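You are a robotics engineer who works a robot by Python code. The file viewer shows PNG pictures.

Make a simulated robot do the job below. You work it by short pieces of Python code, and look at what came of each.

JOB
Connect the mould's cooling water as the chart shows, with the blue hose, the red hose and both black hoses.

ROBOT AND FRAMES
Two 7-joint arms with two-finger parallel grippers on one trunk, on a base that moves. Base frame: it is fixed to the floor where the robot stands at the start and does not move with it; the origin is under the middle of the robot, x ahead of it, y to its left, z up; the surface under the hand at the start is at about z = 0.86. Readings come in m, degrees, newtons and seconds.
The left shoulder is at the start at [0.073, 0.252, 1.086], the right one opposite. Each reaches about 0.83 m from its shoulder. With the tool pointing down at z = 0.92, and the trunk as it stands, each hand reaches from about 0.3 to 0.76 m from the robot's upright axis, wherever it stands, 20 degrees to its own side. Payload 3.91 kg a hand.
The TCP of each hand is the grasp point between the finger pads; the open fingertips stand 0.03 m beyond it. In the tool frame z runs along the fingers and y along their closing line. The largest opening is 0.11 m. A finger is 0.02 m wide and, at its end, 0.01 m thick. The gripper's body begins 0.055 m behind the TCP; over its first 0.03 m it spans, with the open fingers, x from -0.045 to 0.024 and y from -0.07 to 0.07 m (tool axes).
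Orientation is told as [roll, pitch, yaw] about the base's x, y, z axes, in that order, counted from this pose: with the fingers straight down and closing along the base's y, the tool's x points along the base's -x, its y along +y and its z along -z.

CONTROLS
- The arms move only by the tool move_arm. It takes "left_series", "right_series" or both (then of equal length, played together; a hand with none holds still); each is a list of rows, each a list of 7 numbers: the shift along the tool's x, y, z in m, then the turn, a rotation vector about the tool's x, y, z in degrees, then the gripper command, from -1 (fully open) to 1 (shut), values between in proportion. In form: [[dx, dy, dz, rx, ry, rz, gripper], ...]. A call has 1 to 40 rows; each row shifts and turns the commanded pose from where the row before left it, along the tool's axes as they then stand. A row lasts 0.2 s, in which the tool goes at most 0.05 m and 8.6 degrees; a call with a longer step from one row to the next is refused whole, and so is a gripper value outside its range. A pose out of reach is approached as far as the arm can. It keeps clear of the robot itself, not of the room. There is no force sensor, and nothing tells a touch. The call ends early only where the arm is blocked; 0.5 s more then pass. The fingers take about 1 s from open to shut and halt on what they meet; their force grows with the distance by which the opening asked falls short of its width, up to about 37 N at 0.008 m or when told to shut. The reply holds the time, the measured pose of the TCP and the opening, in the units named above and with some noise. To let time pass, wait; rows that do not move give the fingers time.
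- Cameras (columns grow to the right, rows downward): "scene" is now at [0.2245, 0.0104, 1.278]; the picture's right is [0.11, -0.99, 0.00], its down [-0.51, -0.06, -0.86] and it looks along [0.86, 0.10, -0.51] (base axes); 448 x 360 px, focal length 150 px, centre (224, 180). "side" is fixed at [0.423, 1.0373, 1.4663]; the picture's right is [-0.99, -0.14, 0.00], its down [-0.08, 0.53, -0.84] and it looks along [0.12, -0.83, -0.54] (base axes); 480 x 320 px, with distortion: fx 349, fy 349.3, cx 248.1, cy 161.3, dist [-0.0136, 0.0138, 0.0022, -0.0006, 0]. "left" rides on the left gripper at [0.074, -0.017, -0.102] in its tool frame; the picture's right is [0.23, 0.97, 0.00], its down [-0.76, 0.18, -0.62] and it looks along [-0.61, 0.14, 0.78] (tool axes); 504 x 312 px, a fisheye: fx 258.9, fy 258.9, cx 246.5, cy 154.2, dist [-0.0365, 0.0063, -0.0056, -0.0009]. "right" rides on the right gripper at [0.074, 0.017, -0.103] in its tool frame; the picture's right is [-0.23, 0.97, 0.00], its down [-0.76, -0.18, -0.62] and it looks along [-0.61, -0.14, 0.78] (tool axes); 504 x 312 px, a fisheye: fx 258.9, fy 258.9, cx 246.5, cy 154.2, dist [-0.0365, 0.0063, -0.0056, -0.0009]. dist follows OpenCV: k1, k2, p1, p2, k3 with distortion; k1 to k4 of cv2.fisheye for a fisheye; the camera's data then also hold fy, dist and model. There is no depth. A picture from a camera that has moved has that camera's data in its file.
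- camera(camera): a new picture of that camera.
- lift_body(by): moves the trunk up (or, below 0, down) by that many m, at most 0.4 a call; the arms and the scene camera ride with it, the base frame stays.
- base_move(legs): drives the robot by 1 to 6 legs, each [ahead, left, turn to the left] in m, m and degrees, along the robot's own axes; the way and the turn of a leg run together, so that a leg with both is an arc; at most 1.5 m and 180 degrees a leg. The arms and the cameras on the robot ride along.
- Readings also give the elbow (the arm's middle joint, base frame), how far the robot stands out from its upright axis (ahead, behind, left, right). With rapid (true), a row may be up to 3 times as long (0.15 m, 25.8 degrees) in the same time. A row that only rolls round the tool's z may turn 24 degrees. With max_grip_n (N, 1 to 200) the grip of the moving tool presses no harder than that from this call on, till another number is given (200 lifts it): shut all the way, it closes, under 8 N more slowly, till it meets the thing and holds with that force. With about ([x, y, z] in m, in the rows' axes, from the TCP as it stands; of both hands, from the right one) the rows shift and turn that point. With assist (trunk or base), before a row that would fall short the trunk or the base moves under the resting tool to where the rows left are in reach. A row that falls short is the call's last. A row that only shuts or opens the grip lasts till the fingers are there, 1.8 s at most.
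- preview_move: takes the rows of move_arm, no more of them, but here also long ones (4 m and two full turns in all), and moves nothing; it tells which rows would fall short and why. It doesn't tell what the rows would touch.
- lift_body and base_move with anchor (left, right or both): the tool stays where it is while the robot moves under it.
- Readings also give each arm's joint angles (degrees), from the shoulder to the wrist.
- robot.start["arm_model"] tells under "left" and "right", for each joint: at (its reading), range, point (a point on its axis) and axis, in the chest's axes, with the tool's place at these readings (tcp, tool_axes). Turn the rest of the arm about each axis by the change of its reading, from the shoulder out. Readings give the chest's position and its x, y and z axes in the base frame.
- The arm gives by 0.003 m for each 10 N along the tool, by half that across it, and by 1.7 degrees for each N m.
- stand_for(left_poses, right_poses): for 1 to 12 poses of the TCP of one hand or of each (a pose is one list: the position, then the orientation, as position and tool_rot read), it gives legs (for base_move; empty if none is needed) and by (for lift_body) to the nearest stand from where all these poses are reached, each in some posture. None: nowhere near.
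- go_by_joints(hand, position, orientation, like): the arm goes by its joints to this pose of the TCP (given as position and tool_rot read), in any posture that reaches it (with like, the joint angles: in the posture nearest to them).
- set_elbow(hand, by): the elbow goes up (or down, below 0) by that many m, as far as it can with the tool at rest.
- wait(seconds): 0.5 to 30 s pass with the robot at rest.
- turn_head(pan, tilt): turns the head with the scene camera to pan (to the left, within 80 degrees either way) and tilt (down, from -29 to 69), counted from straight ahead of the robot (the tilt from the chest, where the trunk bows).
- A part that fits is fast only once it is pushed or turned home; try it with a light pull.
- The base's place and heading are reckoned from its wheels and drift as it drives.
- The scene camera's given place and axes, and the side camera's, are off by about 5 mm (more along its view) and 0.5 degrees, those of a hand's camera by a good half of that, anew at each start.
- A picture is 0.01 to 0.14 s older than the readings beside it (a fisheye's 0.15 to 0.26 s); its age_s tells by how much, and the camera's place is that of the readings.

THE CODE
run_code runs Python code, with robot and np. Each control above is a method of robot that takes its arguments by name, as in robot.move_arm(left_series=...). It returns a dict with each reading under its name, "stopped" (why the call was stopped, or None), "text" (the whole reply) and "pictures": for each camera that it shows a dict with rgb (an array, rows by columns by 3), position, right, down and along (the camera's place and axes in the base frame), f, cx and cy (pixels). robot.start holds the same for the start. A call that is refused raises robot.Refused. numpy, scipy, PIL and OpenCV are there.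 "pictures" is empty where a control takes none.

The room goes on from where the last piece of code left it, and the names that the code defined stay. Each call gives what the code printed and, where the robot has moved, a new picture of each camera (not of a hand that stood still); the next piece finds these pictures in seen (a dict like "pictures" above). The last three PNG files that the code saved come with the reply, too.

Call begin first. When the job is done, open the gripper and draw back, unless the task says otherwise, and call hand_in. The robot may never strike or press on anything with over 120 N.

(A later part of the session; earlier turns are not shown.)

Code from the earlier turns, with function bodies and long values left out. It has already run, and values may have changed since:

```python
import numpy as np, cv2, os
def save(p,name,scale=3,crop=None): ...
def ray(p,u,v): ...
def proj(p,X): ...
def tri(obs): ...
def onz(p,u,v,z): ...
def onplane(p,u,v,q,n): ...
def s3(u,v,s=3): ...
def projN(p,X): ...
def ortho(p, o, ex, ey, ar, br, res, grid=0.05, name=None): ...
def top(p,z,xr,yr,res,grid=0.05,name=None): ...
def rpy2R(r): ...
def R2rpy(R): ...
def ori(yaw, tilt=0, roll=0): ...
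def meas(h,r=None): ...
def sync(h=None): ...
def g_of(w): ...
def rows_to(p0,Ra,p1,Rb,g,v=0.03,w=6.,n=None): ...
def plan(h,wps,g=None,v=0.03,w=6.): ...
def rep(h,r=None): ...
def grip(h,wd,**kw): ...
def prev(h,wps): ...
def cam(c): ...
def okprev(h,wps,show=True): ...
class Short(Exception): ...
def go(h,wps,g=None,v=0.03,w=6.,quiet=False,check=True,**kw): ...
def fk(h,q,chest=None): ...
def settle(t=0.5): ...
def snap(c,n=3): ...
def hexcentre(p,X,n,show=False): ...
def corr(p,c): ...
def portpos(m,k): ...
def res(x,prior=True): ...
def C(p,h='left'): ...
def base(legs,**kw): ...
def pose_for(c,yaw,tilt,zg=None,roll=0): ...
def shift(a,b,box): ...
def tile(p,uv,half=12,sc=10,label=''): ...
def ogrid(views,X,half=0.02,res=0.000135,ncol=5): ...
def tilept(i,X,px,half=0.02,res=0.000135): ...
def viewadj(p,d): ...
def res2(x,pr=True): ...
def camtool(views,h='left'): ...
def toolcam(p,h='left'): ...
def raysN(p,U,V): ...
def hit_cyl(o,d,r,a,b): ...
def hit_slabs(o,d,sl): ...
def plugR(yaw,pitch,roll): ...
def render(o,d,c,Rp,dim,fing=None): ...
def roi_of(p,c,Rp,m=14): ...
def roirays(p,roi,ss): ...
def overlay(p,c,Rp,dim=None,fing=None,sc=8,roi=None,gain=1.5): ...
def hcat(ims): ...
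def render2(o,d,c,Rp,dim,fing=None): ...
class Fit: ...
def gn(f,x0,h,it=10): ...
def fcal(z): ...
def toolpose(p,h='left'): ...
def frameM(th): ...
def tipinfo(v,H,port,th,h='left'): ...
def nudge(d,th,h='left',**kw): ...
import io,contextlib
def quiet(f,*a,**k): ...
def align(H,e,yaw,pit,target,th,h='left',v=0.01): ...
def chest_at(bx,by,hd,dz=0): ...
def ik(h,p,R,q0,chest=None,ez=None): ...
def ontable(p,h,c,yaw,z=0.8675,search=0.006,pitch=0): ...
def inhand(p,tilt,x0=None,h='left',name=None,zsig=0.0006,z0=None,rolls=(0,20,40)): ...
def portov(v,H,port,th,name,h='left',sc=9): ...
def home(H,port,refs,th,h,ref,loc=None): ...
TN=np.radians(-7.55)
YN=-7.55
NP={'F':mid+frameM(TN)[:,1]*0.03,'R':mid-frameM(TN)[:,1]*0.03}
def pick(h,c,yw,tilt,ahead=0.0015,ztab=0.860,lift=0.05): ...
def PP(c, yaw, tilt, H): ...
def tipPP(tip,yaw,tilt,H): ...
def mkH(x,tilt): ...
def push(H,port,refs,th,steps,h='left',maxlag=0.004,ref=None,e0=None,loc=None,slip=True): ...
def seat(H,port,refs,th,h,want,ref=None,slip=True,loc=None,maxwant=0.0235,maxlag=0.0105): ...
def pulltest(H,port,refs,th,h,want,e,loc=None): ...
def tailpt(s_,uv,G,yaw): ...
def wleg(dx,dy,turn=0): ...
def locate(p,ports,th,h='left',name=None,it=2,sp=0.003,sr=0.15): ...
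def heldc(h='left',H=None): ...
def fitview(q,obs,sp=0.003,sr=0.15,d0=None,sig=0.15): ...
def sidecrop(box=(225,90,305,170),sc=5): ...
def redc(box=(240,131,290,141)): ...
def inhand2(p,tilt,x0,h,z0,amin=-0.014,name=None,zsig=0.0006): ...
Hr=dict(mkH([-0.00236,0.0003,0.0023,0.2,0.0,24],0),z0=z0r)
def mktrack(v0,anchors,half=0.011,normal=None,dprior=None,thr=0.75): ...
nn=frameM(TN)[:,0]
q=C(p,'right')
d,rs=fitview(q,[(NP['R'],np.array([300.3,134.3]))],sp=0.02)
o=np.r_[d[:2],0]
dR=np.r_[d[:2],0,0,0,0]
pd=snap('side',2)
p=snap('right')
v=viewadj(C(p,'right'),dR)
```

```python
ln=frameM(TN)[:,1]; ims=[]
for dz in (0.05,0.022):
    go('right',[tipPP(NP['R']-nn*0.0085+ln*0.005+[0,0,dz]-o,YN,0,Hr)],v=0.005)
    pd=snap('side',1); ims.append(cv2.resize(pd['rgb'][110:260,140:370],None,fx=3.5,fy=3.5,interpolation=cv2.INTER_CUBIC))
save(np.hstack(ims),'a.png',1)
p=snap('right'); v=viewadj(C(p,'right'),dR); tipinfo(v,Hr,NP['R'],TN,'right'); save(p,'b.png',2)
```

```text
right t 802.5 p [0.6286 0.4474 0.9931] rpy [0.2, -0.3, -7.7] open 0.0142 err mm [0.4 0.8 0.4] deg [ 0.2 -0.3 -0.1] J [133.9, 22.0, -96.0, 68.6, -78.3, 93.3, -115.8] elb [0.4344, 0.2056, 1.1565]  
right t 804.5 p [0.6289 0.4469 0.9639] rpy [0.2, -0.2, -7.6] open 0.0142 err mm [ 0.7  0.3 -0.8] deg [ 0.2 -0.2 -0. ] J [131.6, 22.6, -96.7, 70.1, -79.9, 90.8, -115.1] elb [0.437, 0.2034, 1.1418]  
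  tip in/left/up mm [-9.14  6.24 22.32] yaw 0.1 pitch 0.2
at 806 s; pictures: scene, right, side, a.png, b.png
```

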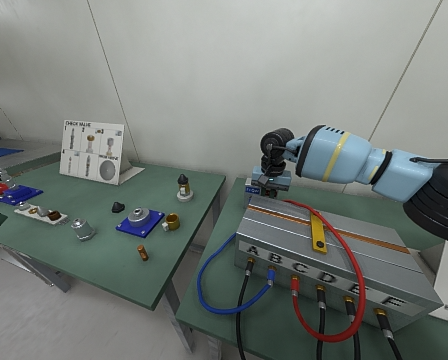

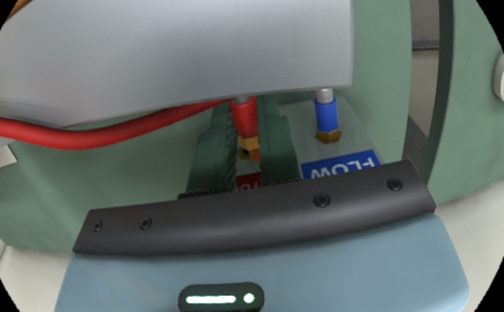

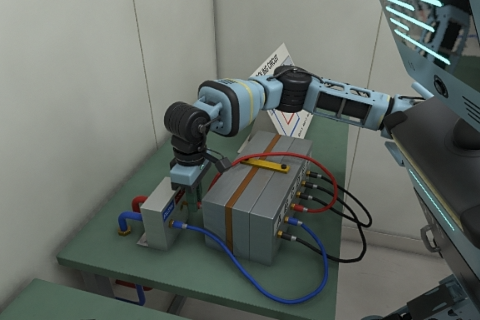

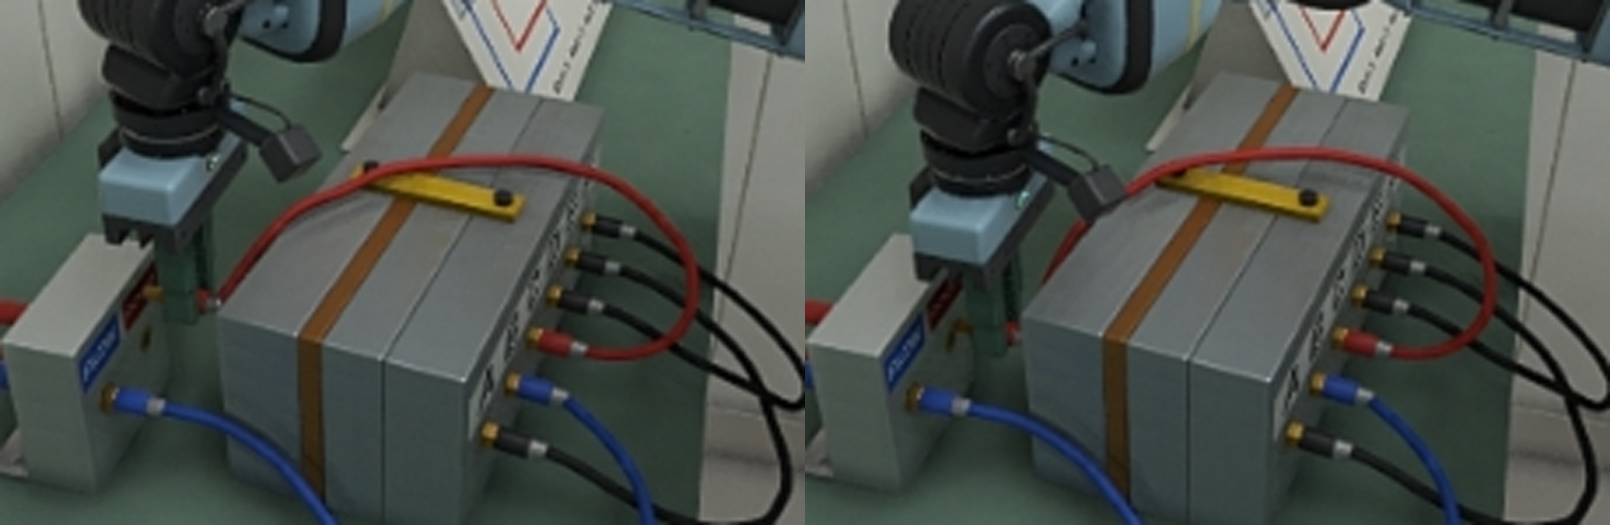

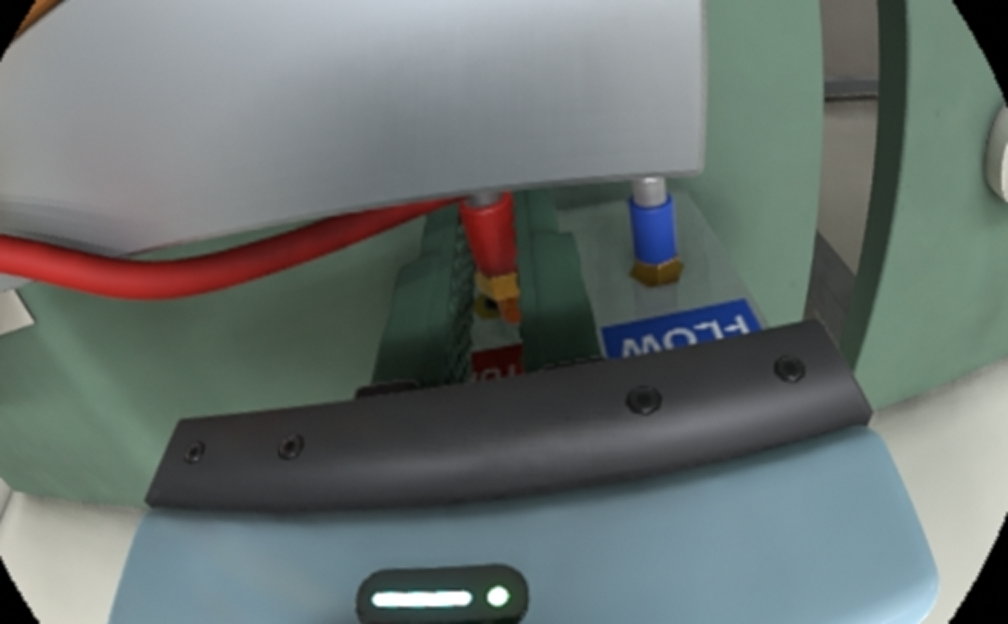

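```python
go('right',[tipPP(NP['R']-nn*0.0105+ln*0.005+[0,0,0.0]-o,YN,0,Hr)],v=0.004)
p=snap('right'); v=viewadj(C(p,'right'),dR); tipinfo(v,Hr,NP['R'],TN,'right'); save(p,'b.png',2)
portov(v,Hr,NP['R'],TN,'a.png','right')
pd=snap('side',2); save(pd,'c.png',5,(140,110,360,250))
```

```text
right t 807.1 p [0.626  0.4471 0.943 ] rpy [0.2, -0.3, -7.6] open 0.0142 err mm [-0.2  0.3  0.3] deg [ 0.2 -0.3 -0. ] J [129.7, 23.2, -97.3, 71.6, -81.1, 88.9, -114.2] elb [0.4393, 0.2023, 1.133]  
  tip in/left/up mm [-11.89   7.81   0.32] yaw 0.1 pitch 0.2
at 808 s; pictures: scene, right, side, b.png, a.png, c.png
```

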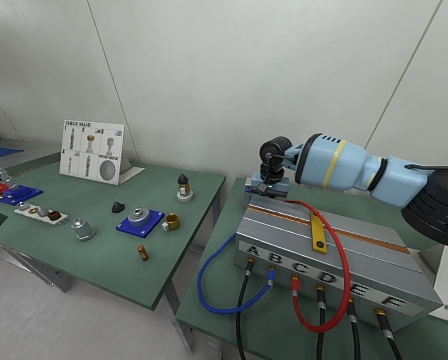

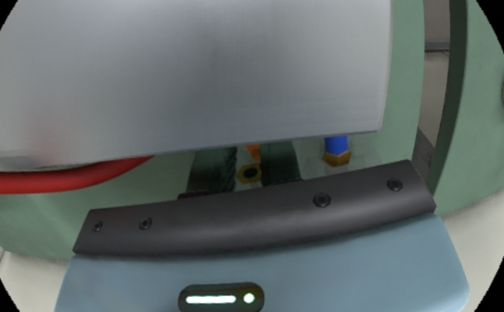

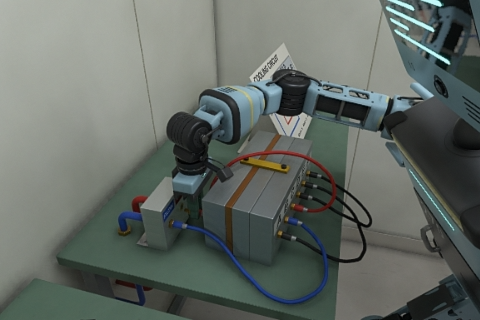

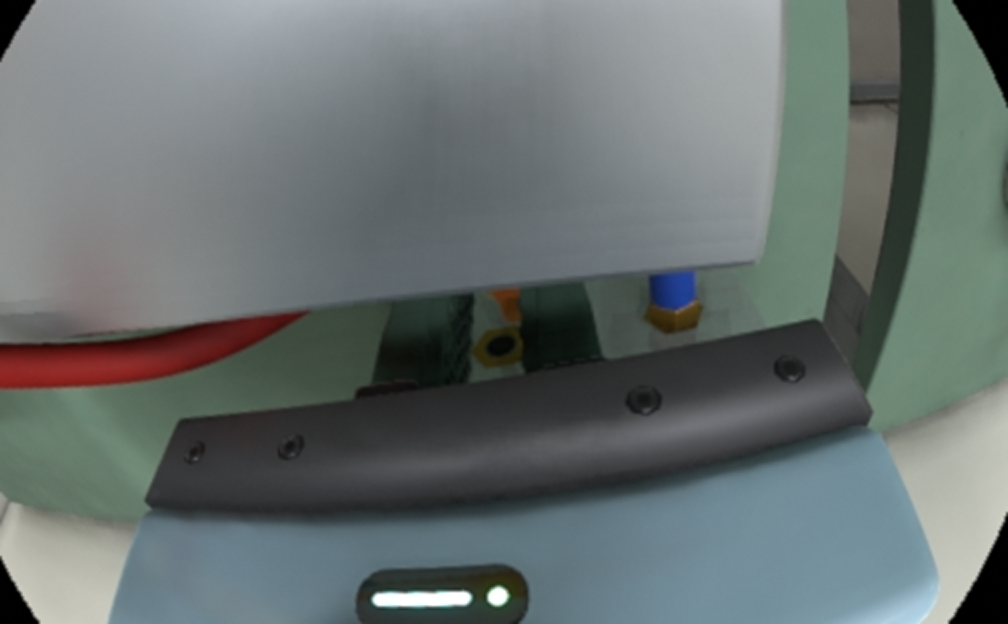

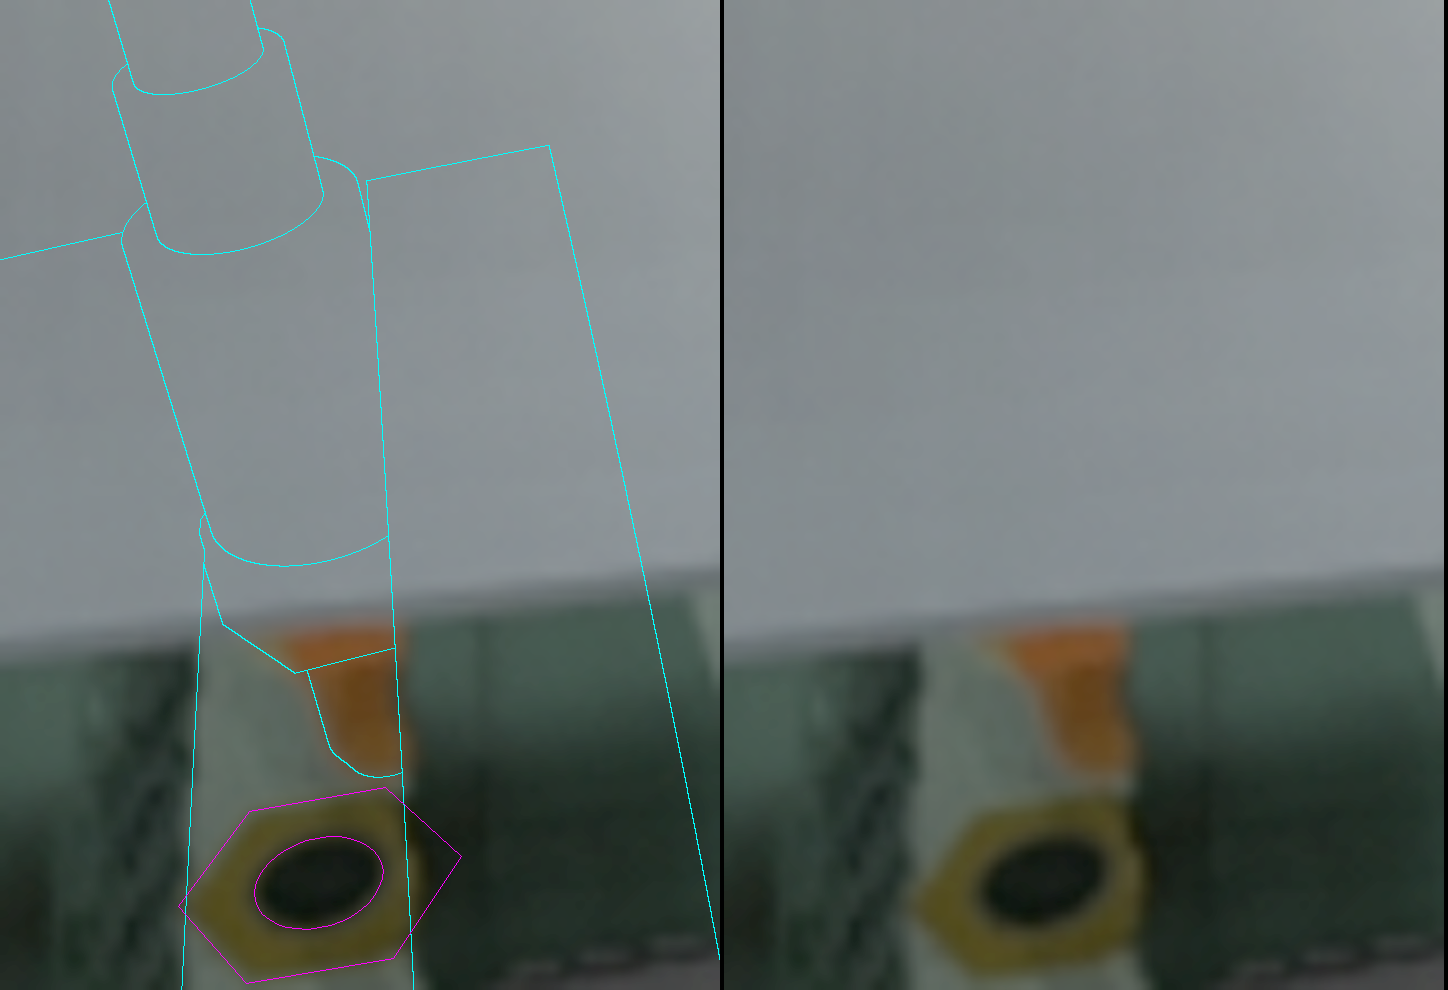

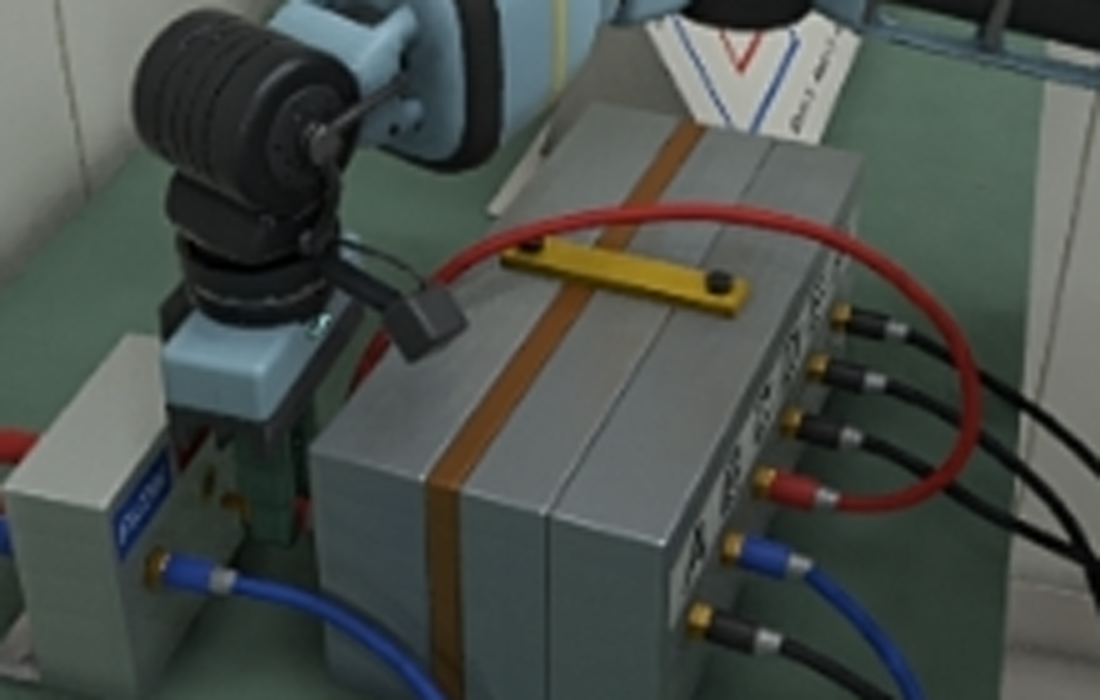

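```python
print('side diff predicted',proj(pd,NP['R']-nn*0.0119+ln*0.0078)-proj(pd,NP['R']))
q=viewadj(C(p,'right'),dR); d,rs=fitview(q,[(NP['R'],np.array([249.94,172.6]))]); print(d*1000)
v0=viewadj(q,d)
locR=mktrack(v0,[NP['F']-nn*0.005+[0,0,0.004]],half=0.0095,dprior=dR+d,thr=0.7)
v=locR(p,None,TN,'right'); e,y,pi=tipinfo(v,Hr,NP['R'],TN,'right')
align(Hr,e,y,pi,[-0.005,0,-0.0005],TN,'right',v=0.004)
p=snap('right'); v=locR(p,None,TN,'right'); e,y,pi=tipinfo(v,Hr,NP['R'],TN,'right')
if abs(e[1])>0.0005 or abs(e[2]+0.0005)>0.001:
    align(Hr,e,0,0,[-0.004,0,-0.0005],TN,'right')
    p=snap('right'); v=locR(p,None,TN,'right'); e,y,pi=tipinfo(v,Hr,NP['R'],TN,'right')
portov(v,Hr,NP['R'],TN,'a.png','right'); save(locR.T[0][3].astype(np.uint8),'c.png',3)
```

```text
side diff predicted [3.2332 2.9514]
[-0.0834 -0.0097 -0.0078  0.0008  0.0091 -0.0034]
  trk shift mm [-0.01 -0.   -0.  ] res [-0. -0.] score [1.0]
  tip in/left/up mm [-11.98   7.79   0.32] yaw 0.1 pitch 0.2
  trk shift mm [-0.72 -0.93 -0.09] res [-0.01 -0.  ] score [0.99]
  tip in/left/up mm [-4.56  0.96 -0.78] yaw 0.2 pitch 0.2
  trk shift mm [-0.72  0.4  -0.06] res [ 0. -0.] score [0.99]
  tip in/left/up mm [-4.56 -1.11  0.88] yaw 0.1 pitch 0.1
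at 811 s; pictures: scene, right, side, a.png, c.png
```

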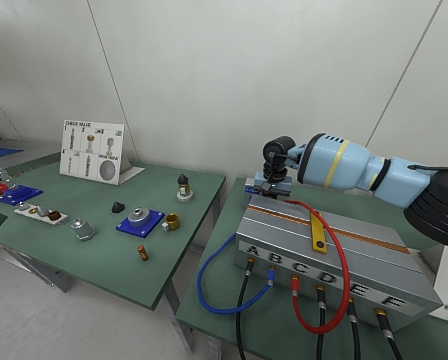

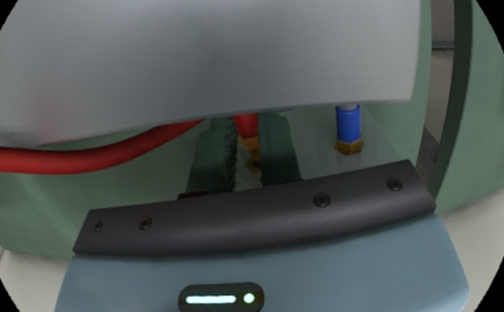

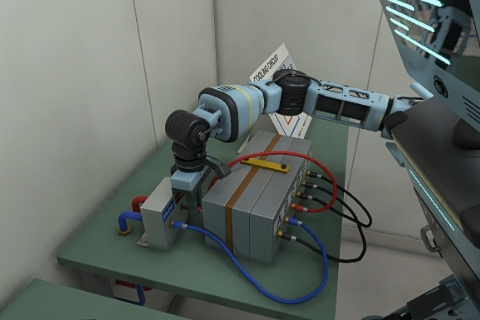

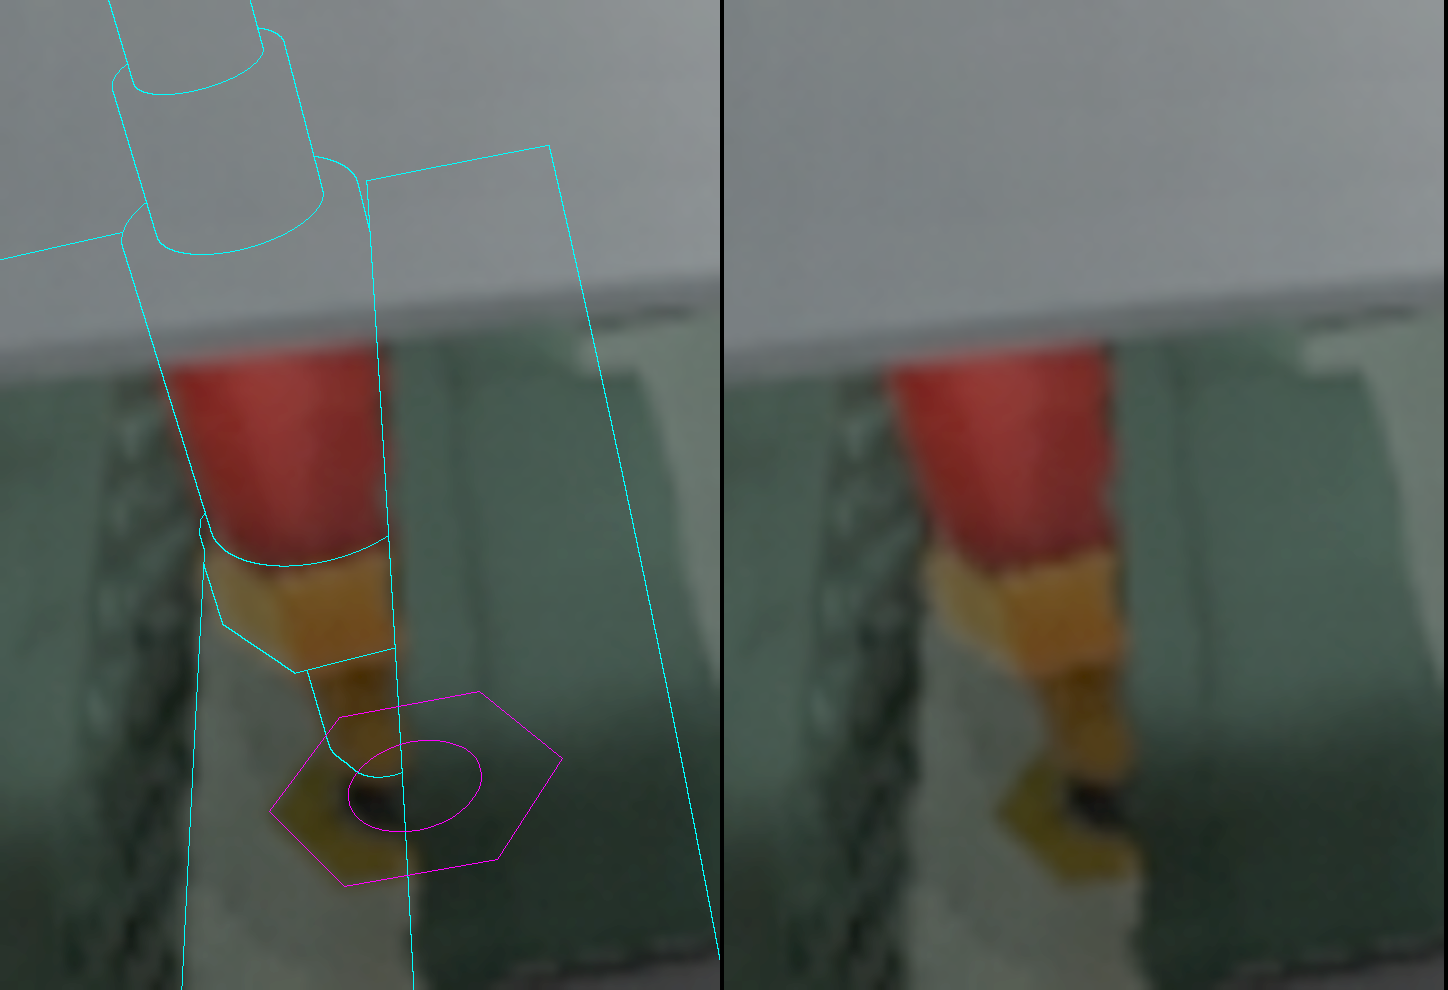

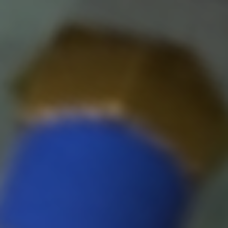

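```python
cornerBL=onz(v,412.5,99.5,1.0); print(cornerBL)
l2=mktrack(v,[cornerBL],half=0.008,normal=[0.01,0,-1.])
X_,ex_,ey_,t_=locR.T[0]
locR2=mktrack(v,[NP['F']-nn*0.005+[0,0,0.004]],half=0.008,dprior=dR+d,thr=0.7); locR2.T.append(l2.T[0])
save(np.hstack([t[3] for t in locR2.T]).astype(np.uint8),'c.png',3)
nudge([0,0.0006,-0.0004],TN,'right',quiet=True)
p=snap('right'); v=locR2(p,None,TN,'right'); tipinfo(v,Hr,NP['R'],TN,'right')
p,v,want,e,ok=push(Hr,NP['R'],None,TN,[0.002]*5,'right',maxlag=0.0028,loc=locR2,slip=False)
locR2(p,None,TN,'right'); portov(v,Hr,NP['R'],TN,'a.png','right')
```

```text
[0.5979 0.4832 1.    ]
  trk shift mm [-0.71  0.37 -0.  ] res [-0.01 -0.01  0.    0.  ] score [1.0, 1.0]
  tip in/left/up mm [-4.57 -1.16  0.82] yaw 0.1 pitch 0.1
start [-4.55 -1.15  0.8 ] 0.1 0.1
want -2.6 seen [-2.35  0.6   0.1 ] yaw 0.1 pit 0.1 slip px [0. 0.] read err [-0.7  0.1  1.4] open 0.0142
want -0.6 seen [-0.48  0.21 -1.07] yaw 0.0 pit -0.1 slip px [0. 0.] read err [0.2 0.3 0.7] open 0.0142
want 1.4 seen [-0.97 -0.05 -0.39] yaw 0.2 pit -0.4 slip px [0. 0.] read err [-1.6  0.5  0.8] open 0.0142
want 3.4 seen [-0.71  0.19 -0.8 ] yaw 0.2 pit -0.7 slip px [0. 0.] read err [-3.5  0.5  0.8] open 0.0142
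  trk shift mm [-1.26  0.97  0.46] res [-0.06 -0.    0.03  0.  ] score [1.0, 0.96]
at 816 s; pictures: scene, right, side, c.png, a.png
```

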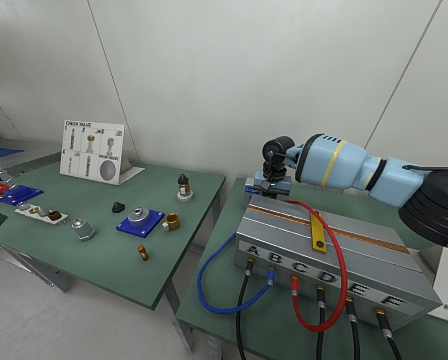

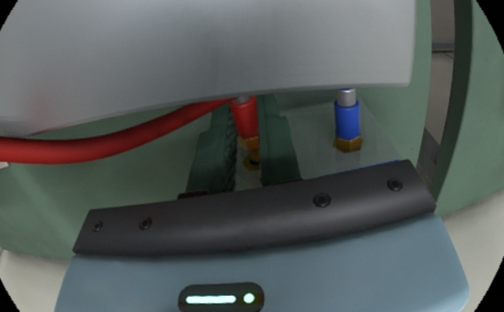

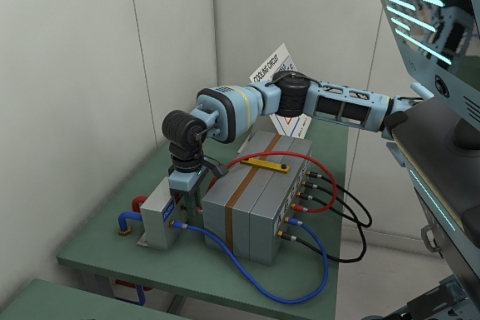

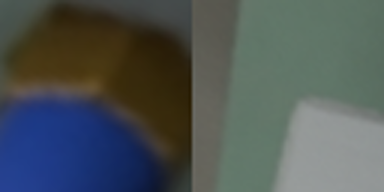

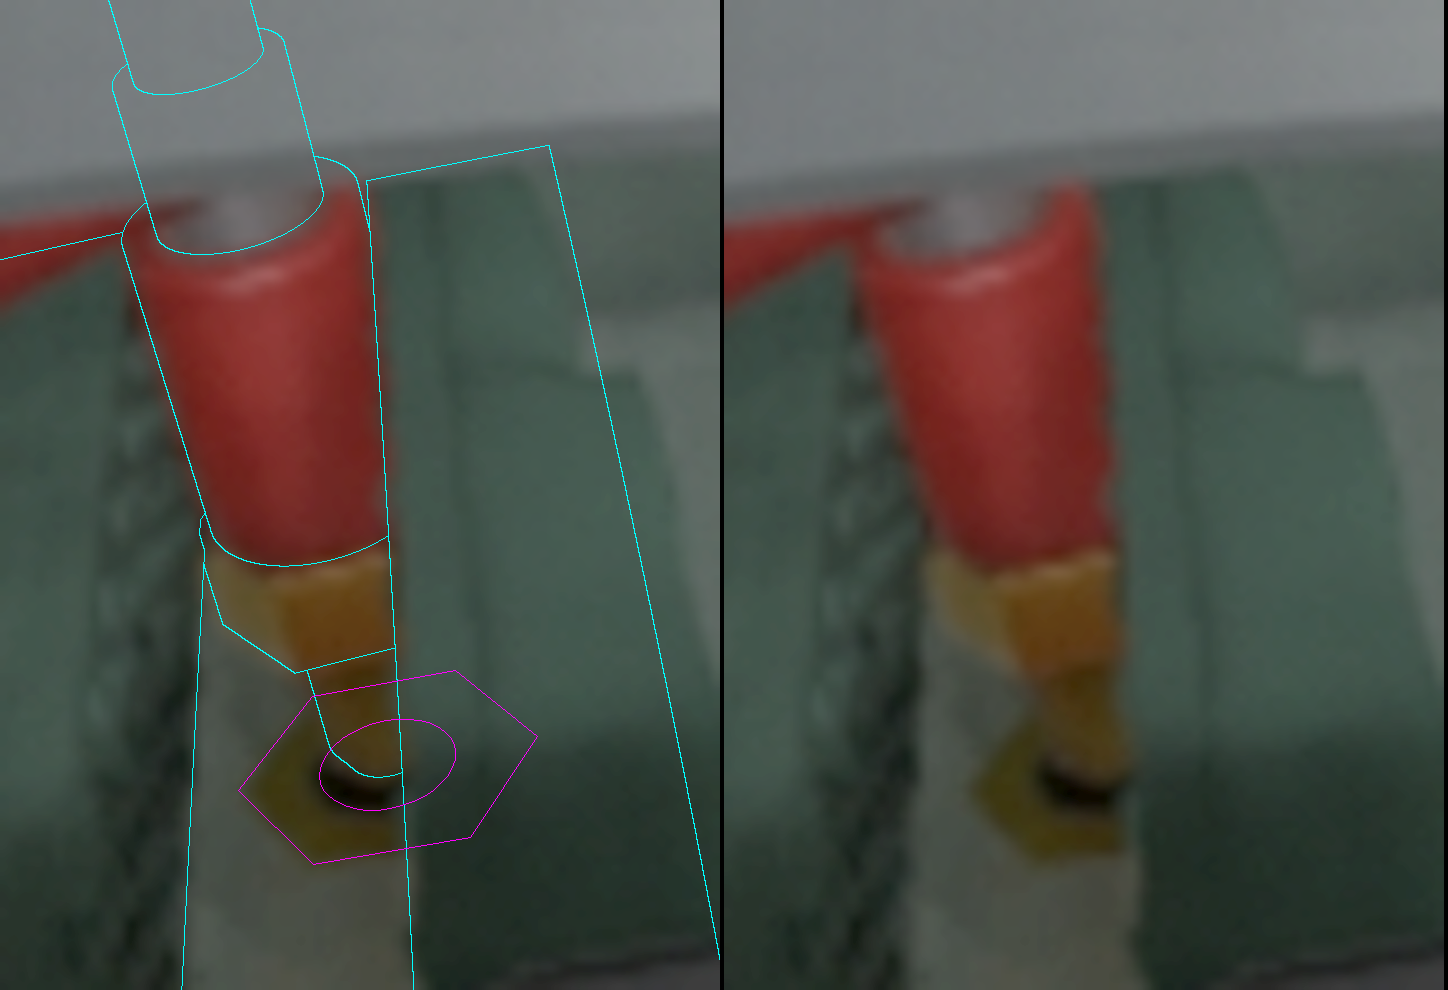

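```python
nudge([-0.0065,0,0],TN,'right',quiet=True,v=0.003)
p=snap('right'); v=locR2(p,None,TN,'right'); e,y,pi=tipinfo(v,Hr,NP['R'],TN,'right')
nudge([0,-e[1]*0.7,0.0011-e[2]],TN,'right',quiet=True,v=0.002)
p=snap('right'); v=locR2(p,None,TN,'right'); e,y,pi=tipinfo(v,Hr,NP['R'],TN,'right')
p,v,want,e,ok=push(Hr,NP['R'],None,TN,[0.0015]*5,'right',maxlag=0.0022,loc=locR2,slip=False)
locR2(p,None,TN,'right'); portov(v,Hr,NP['R'],TN,'a.png','right')
```

```text
trk shift mm [-0.78  0.35  1.06] res [-0.15 -0.03  0.07  0.01] score [1.0, 1.0]
  tip in/left/up mm [-1.61 -0.2  -0.95] yaw 0.0 pitch 0.0
  trk shift mm [-0.5   0.49  0.39] res [-0.03  0.03  0.01 -0.01] score [1.0, 0.98]
  tip in/left/up mm [-1.9  -0.26  1.13] yaw 0.1 pitch 0.0
start [-2.02 -0.22  0.98] 0.1 -0.0
want -0.5 seen [-1.06  0.04  0.9 ] yaw 0.0 pit -0.0 slip px [0. 0.] read err [ 0.1  1.2 -0.4] open 0.0142
want 1.0 seen [ 0.25 -0.26  1.68] yaw 0.1 pit -0.0 slip px [0. 0.] read err [ 1.7 -0.   1.4] open 0.0142
want 2.5 seen [1.72 0.04 1.77] yaw 0.1 pit -0.1 slip px [0. 0.] read err [ 0.3  0.2 -0.1] open 0.0142
want 4.0 seen [2.37 0.06 2.04] yaw 0.1 pit -0.2 slip px [0. 0.] read err [-0.   1.1  0.5] open 0.0142
want 5.5 seen [3.18 0.14 1.63] yaw -0.0 pit -0.2 slip px [0. 0.] read err [-0.7  1.  -0.2] open 0.0142
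  trk shift mm [-0.59  1.04  0.37] res [-0.08 -0.04  0.04  0.01] score [0.99, 0.95]
at 824 s; pictures: scene, right, side, a.png
```

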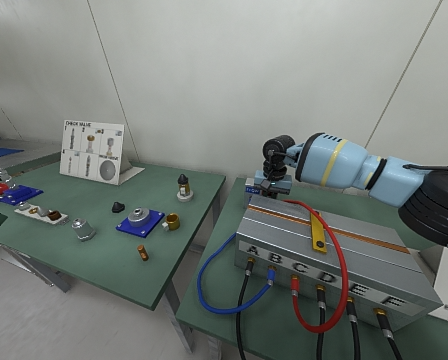

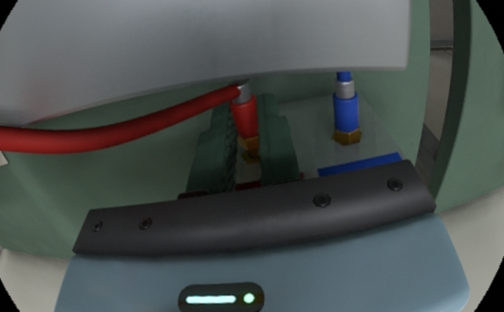

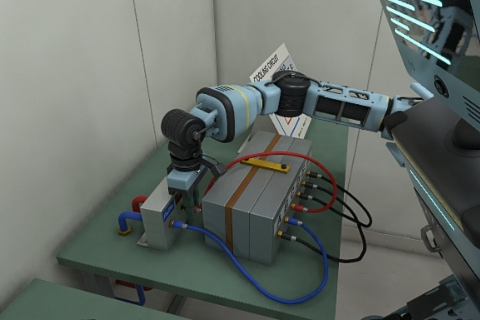

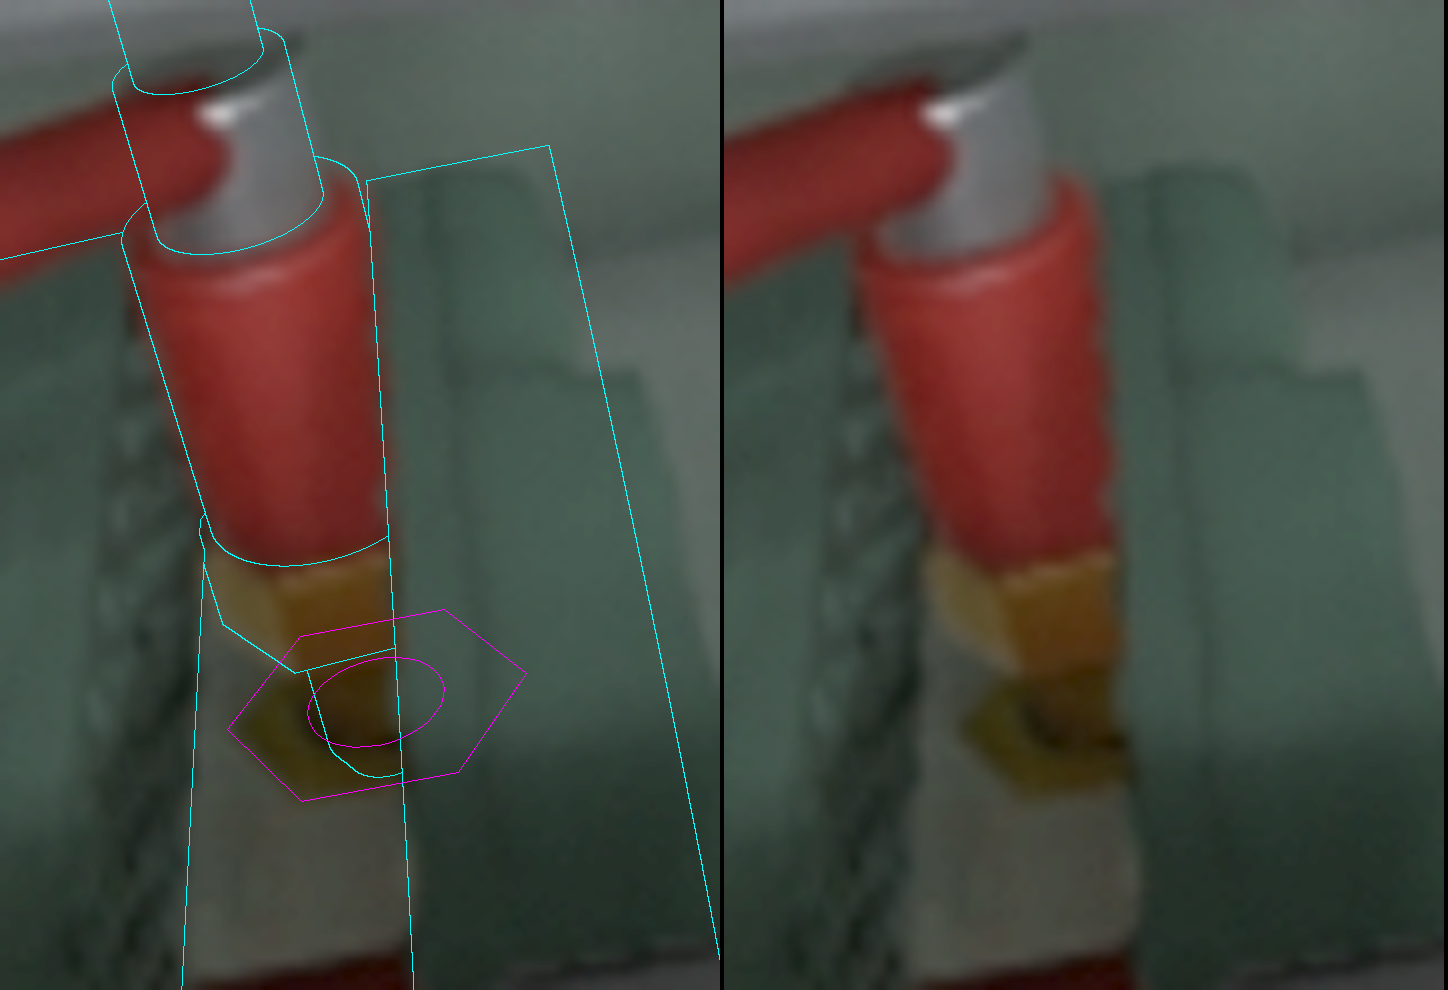

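```python
last=e[0]; jumped=False
for i in range(16):
    dstep=0.002 if want<0.0145 else 0.0012
    import io; buf=io.StringIO()
    with contextlib.redirect_stdout(buf): p,v,want,e,ok=push(Hr,NP['R'],None,TN,[dstep],'right',0.0115,None,want,locR2,False)
    print(buf.getvalue().split('\n')[1])
    if not ok or want>0.0235: print('limit'); break
    if last>0.012 and e[0]-last<0.0004: print('at stop'); break
    last=e[0]
locR2(p,None,TN,'right'); portov(v,Hr,NP['R'],TN,'a.png','right'); save(p,'b.png',2)
```

```text
want 7.5 seen [5.95 0.22 1.76] yaw -0.0 pit -0.2 slip px [0. 0.] read err [-1.3  1.4 -0.5] open 0.0142
want 9.5 seen [6.72 0.17 2.04] yaw 0.1 pit -0.4 slip px [0. 0.] read err [-2.   0.6  0. ] open 0.0142
want 11.5 seen [7.49 0.15 1.86] yaw -0.1 pit -0.6 slip px [0. 0.] read err [-3.9  0.1  0.8] open 0.0142
want 13.5 seen [8.33 0.27 1.78] yaw 0.1 pit -0.8 slip px [0. 0.] read err [-4.8  1.4  1. ] open 0.0142
want 15.5 seen [9.13 0.29 1.78] yaw 0.1 pit -1.0 slip px [0. 0.] read err [-6.7  0.7  0.5] open 0.0142
want 16.7 seen [10.98 -0.2   2.73] yaw 0.2 pit -0.7 slip px [0. 0.] read err [-4.1  1.6  0.2] open 0.0142
want 17.9 seen [11.14 -0.66  3.87] yaw 0.3 pit -0.6 slip px [0. 0.] read err [-5.   0.2  0.1] open 0.0142
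want 19.1 seen [11.29 -0.79  4.4 ] yaw 0.4 pit -0.6 slip px [0. 0.] read err [-5.4  0.6  0.3] open 0.0142
want 20.3 seen [11.27 -0.78  4.42] yaw 0.4 pit -0.6 slip px [0. 0.] read err [-6.6  0.6  0.3] open 0.0142
want 21.5 seen [11.09 -0.97  4.63] yaw 0.4 pit -0.7 slip px [0. 0.] read err [-7.7  0.6  0.3] open 0.0142
want 22.7 seen [10.73 -1.1   5.09] yaw 0.5 pit -0.7 slip px [0. 0.] read err [-8.8  0.6  0.4] open 0.0142
limit
  trk shift mm [-4.23 -1.44  3.68] res [ 0.26  0.58 -0.08 -0.21] score [0.98, 0.71]
at 840 s; pictures: scene, right, side, a.png, b.png
```

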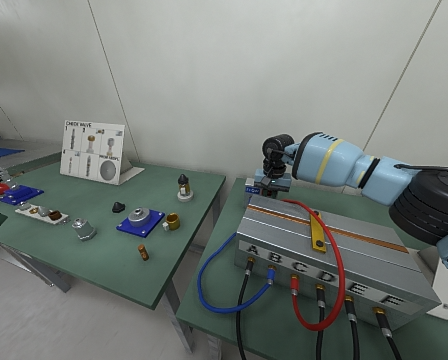

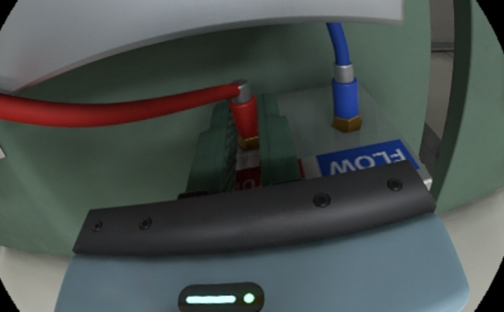

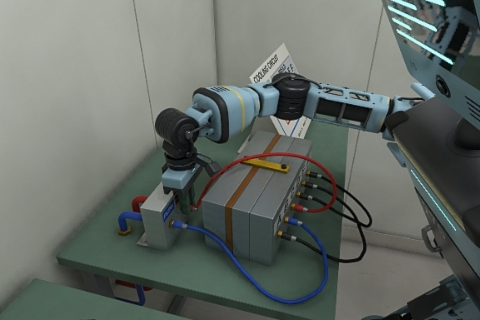

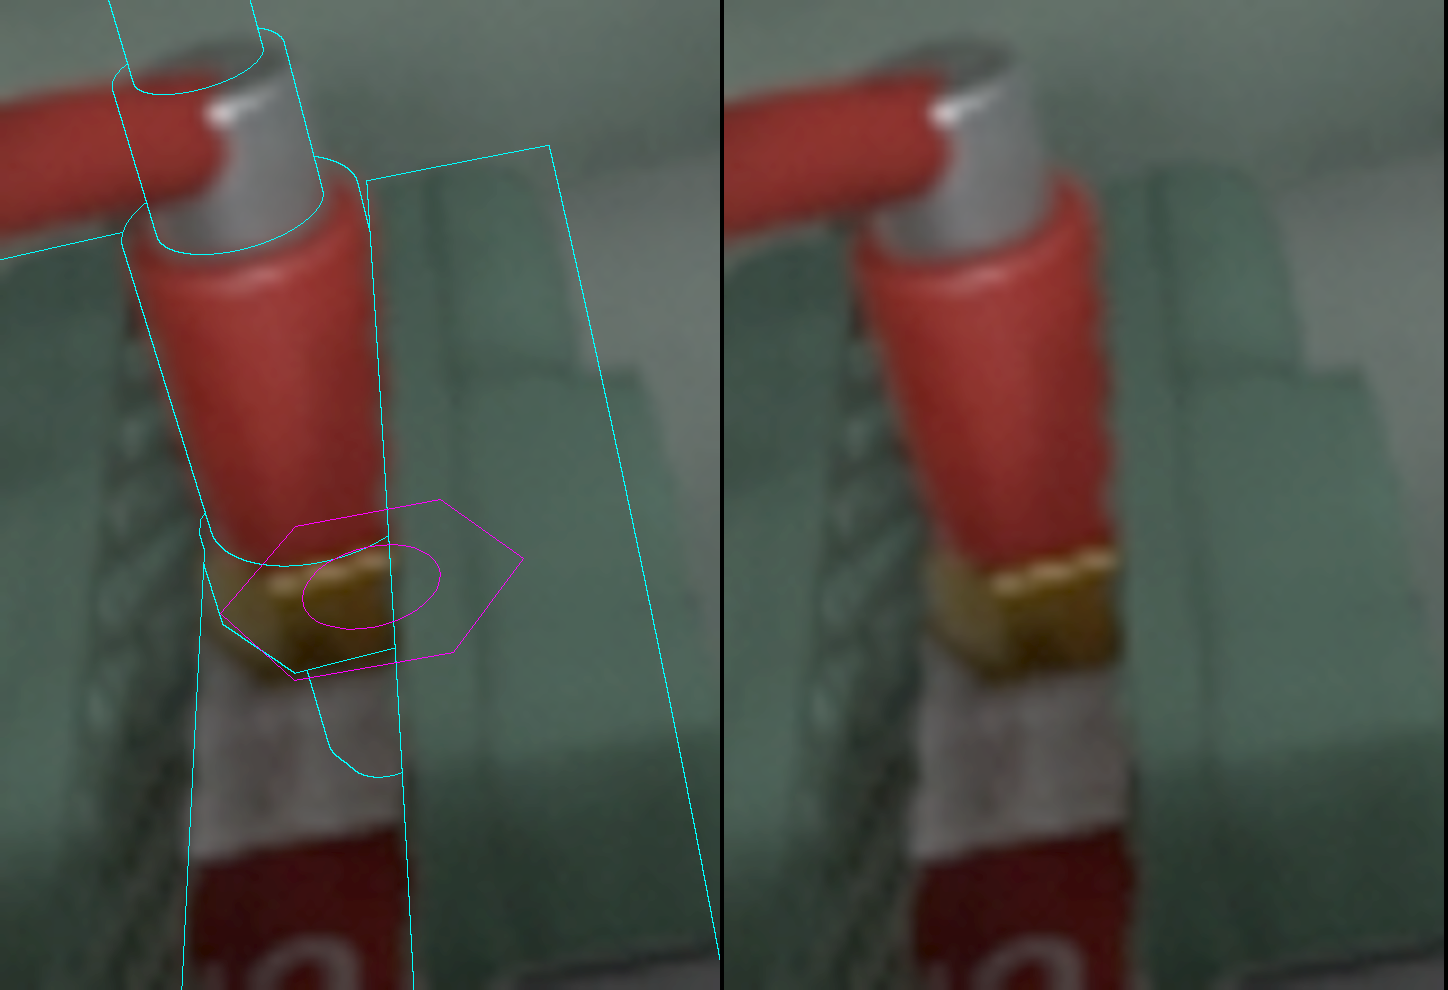

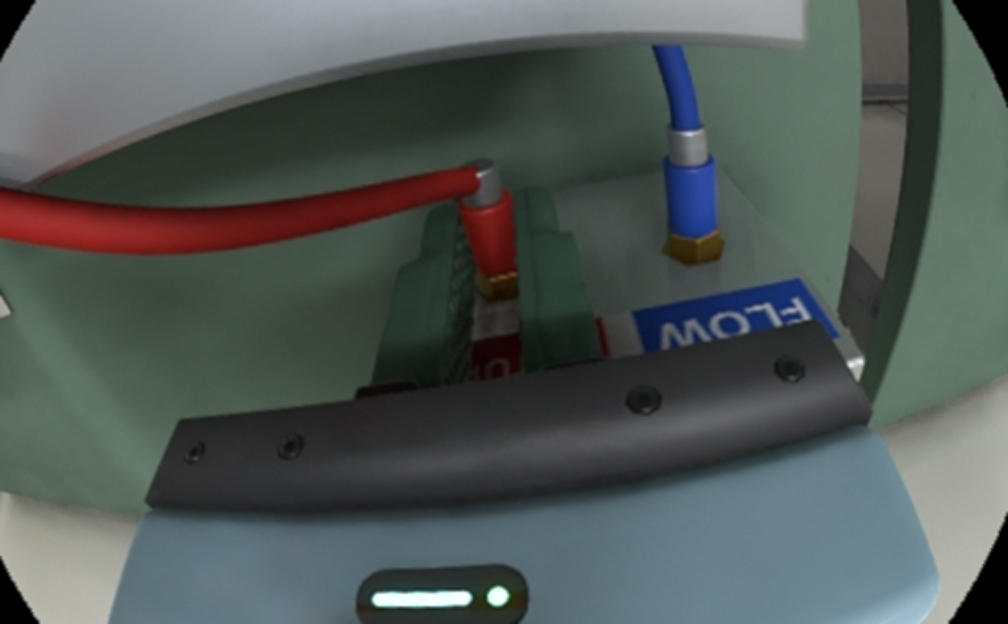

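```python
locR3=mktrack(locR(p,None,TN,'right'),[NP['F']-nn*0.005+[0,0,0.004]],half=0.0095,dprior=dR+d,thr=0.7)
p,v,want,e,ok=push(Hr,NP['R'],None,TN,[-0.0045,-0.0044,-0.0015,-0.0015],'right',0.013,None,want,locR3,True)
portov(v,Hr,NP['R'],TN,'a.png','right')
```

```text
trk shift mm [0.28 0.   0.02] res [0. 0.] score [0.98]
start [14.03  0.51  0.69] 0.4 -1.2
want 18.2 seen [14.07  0.52  0.63] yaw 0.2 pit -0.7 slip px [-0.02  0.02] read err [-4.5  0.6  0.2] open 0.0142
want 13.8 seen [13.06  0.01  2.07] yaw 0.2 pit -0.3 slip px [0.02 0.02] read err [-0.3  0.6  0. ] open 0.0142
want 12.3 seen [13.35  0.15  1.56] yaw 0.1 pit 0.1 slip px [0.15 0.02] read err [ 1.1  0.6 -0.2] open 0.0142
want 10.8 seen [14.73  0.81 -0.39] yaw 0.1 pit 0.2 slip px [0.05 0.05] read err [ 2.5  0.6 -0.2] open 0.0142
at 845 s; pictures: scene, left, side, a.png
```

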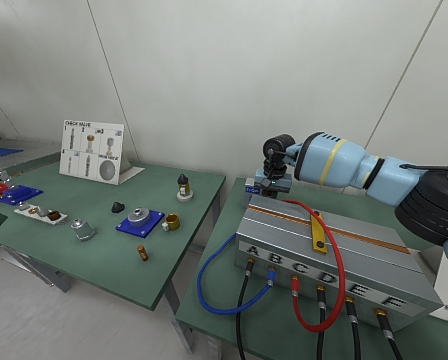

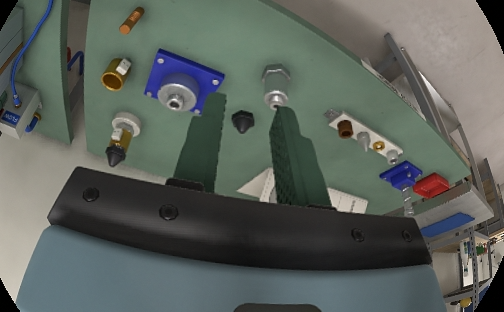

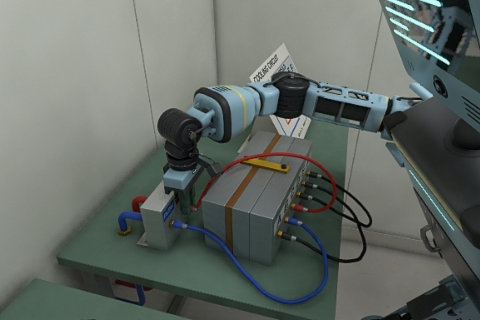

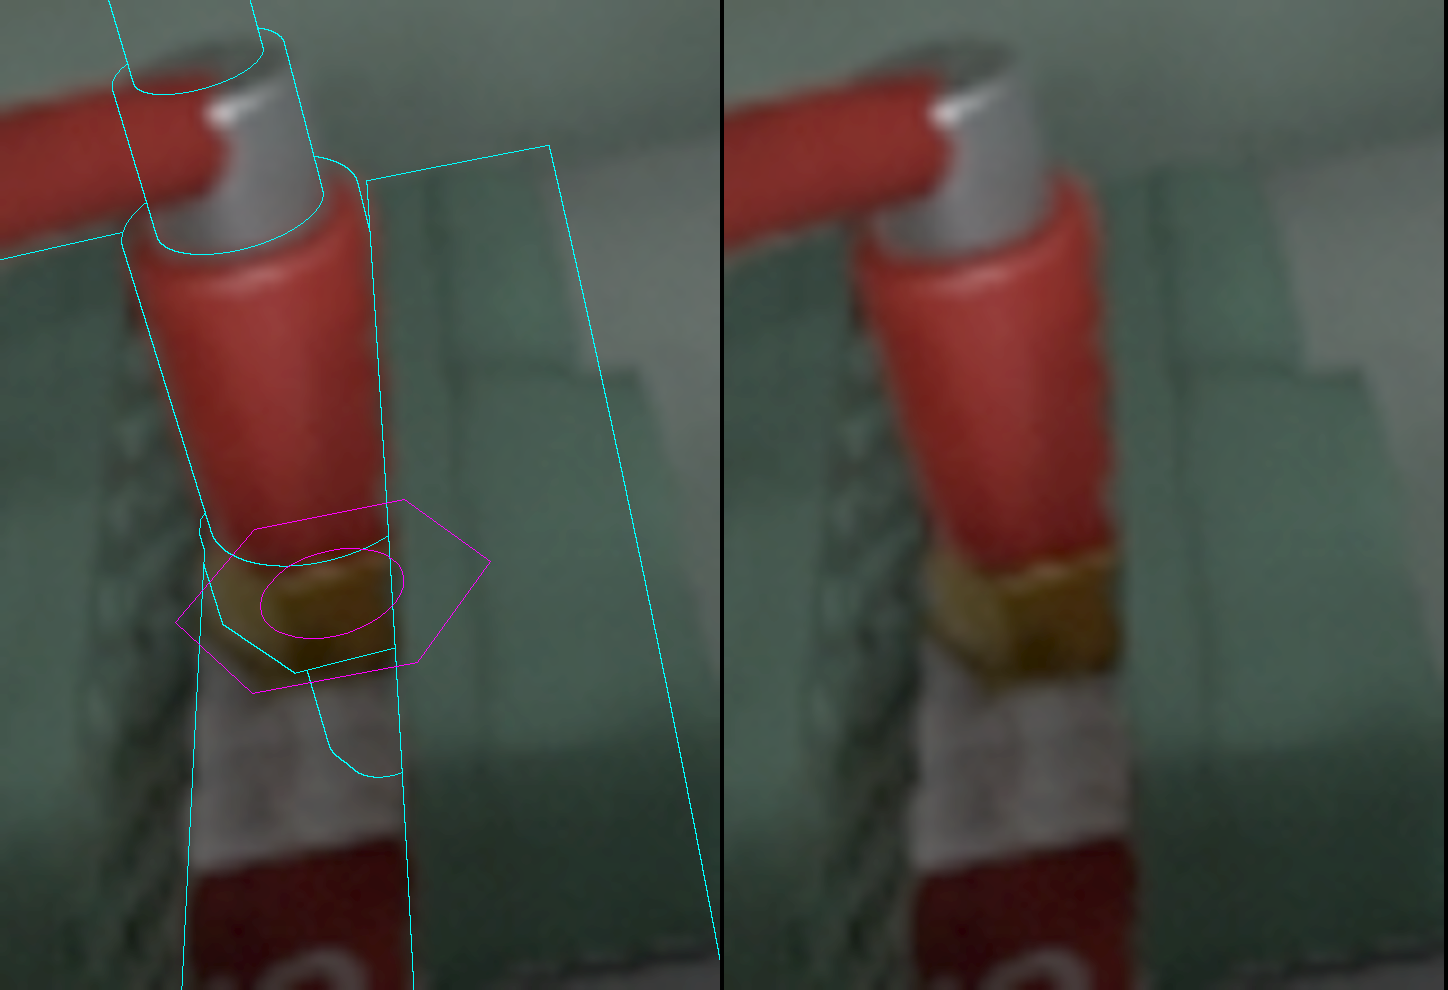

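```python
nudge([0.0028,0,0],TN,'right',quiet=True,v=0.002)
grip('right',0.026)
nudge([0.0,0,0.03],TN,'right',v=0.006,quiet=True)
nudge([-0.002,0,0.04],TN,'right',v=0.01)
p=snap('right'); save(p,'b.png',2)
nudge([-0.01,0.01,0.07],TN,'right',v=0.015)
pd=snap('side',2); save(pd,'c.png',4,(130,100,400,290))
p2=snap('right'); save(p2,'a.png',2)
```

```text
right t 846.2 p [0.6495 0.4361 0.9446] rpy [0.1, 0.3, -7.7] open 0.0261 err mm [-0.2  0.4  0.7] deg [ 0.1  0.1 -0. ] J [128.9, 21.5, -96.7, 64.0, -81.3, 90.1, -120.1] elb [0.4383, 0.2085, 1.1282]  
right t 849.1 p [0.648  0.4355 1.0139] rpy [0.1, 0.2, -7.7] open 0.0261 err mm [ 0.3 -0.5  0. ] deg [ 0.1  0.  -0. ] J [133.4, 20.3, -94.5, 60.9, -79.0, 96.1, -121.4] elb [0.4339, 0.2171, 1.166]  
right t 850.9 p [0.6392 0.4471 1.0844] rpy [0.1, 0.2, -7.7] open 0.0261 err mm [ 0.1 -0.1  0.5] deg [ 0.1  0.  -0. ] J [138.9, 16.5, -92.0, 55.2, -76.8, 102.9, -122.3] elb [0.4252, 0.238, 1.1974]
at 852 s; pictures: scene, right, side, b.png, c.png, a.png
```

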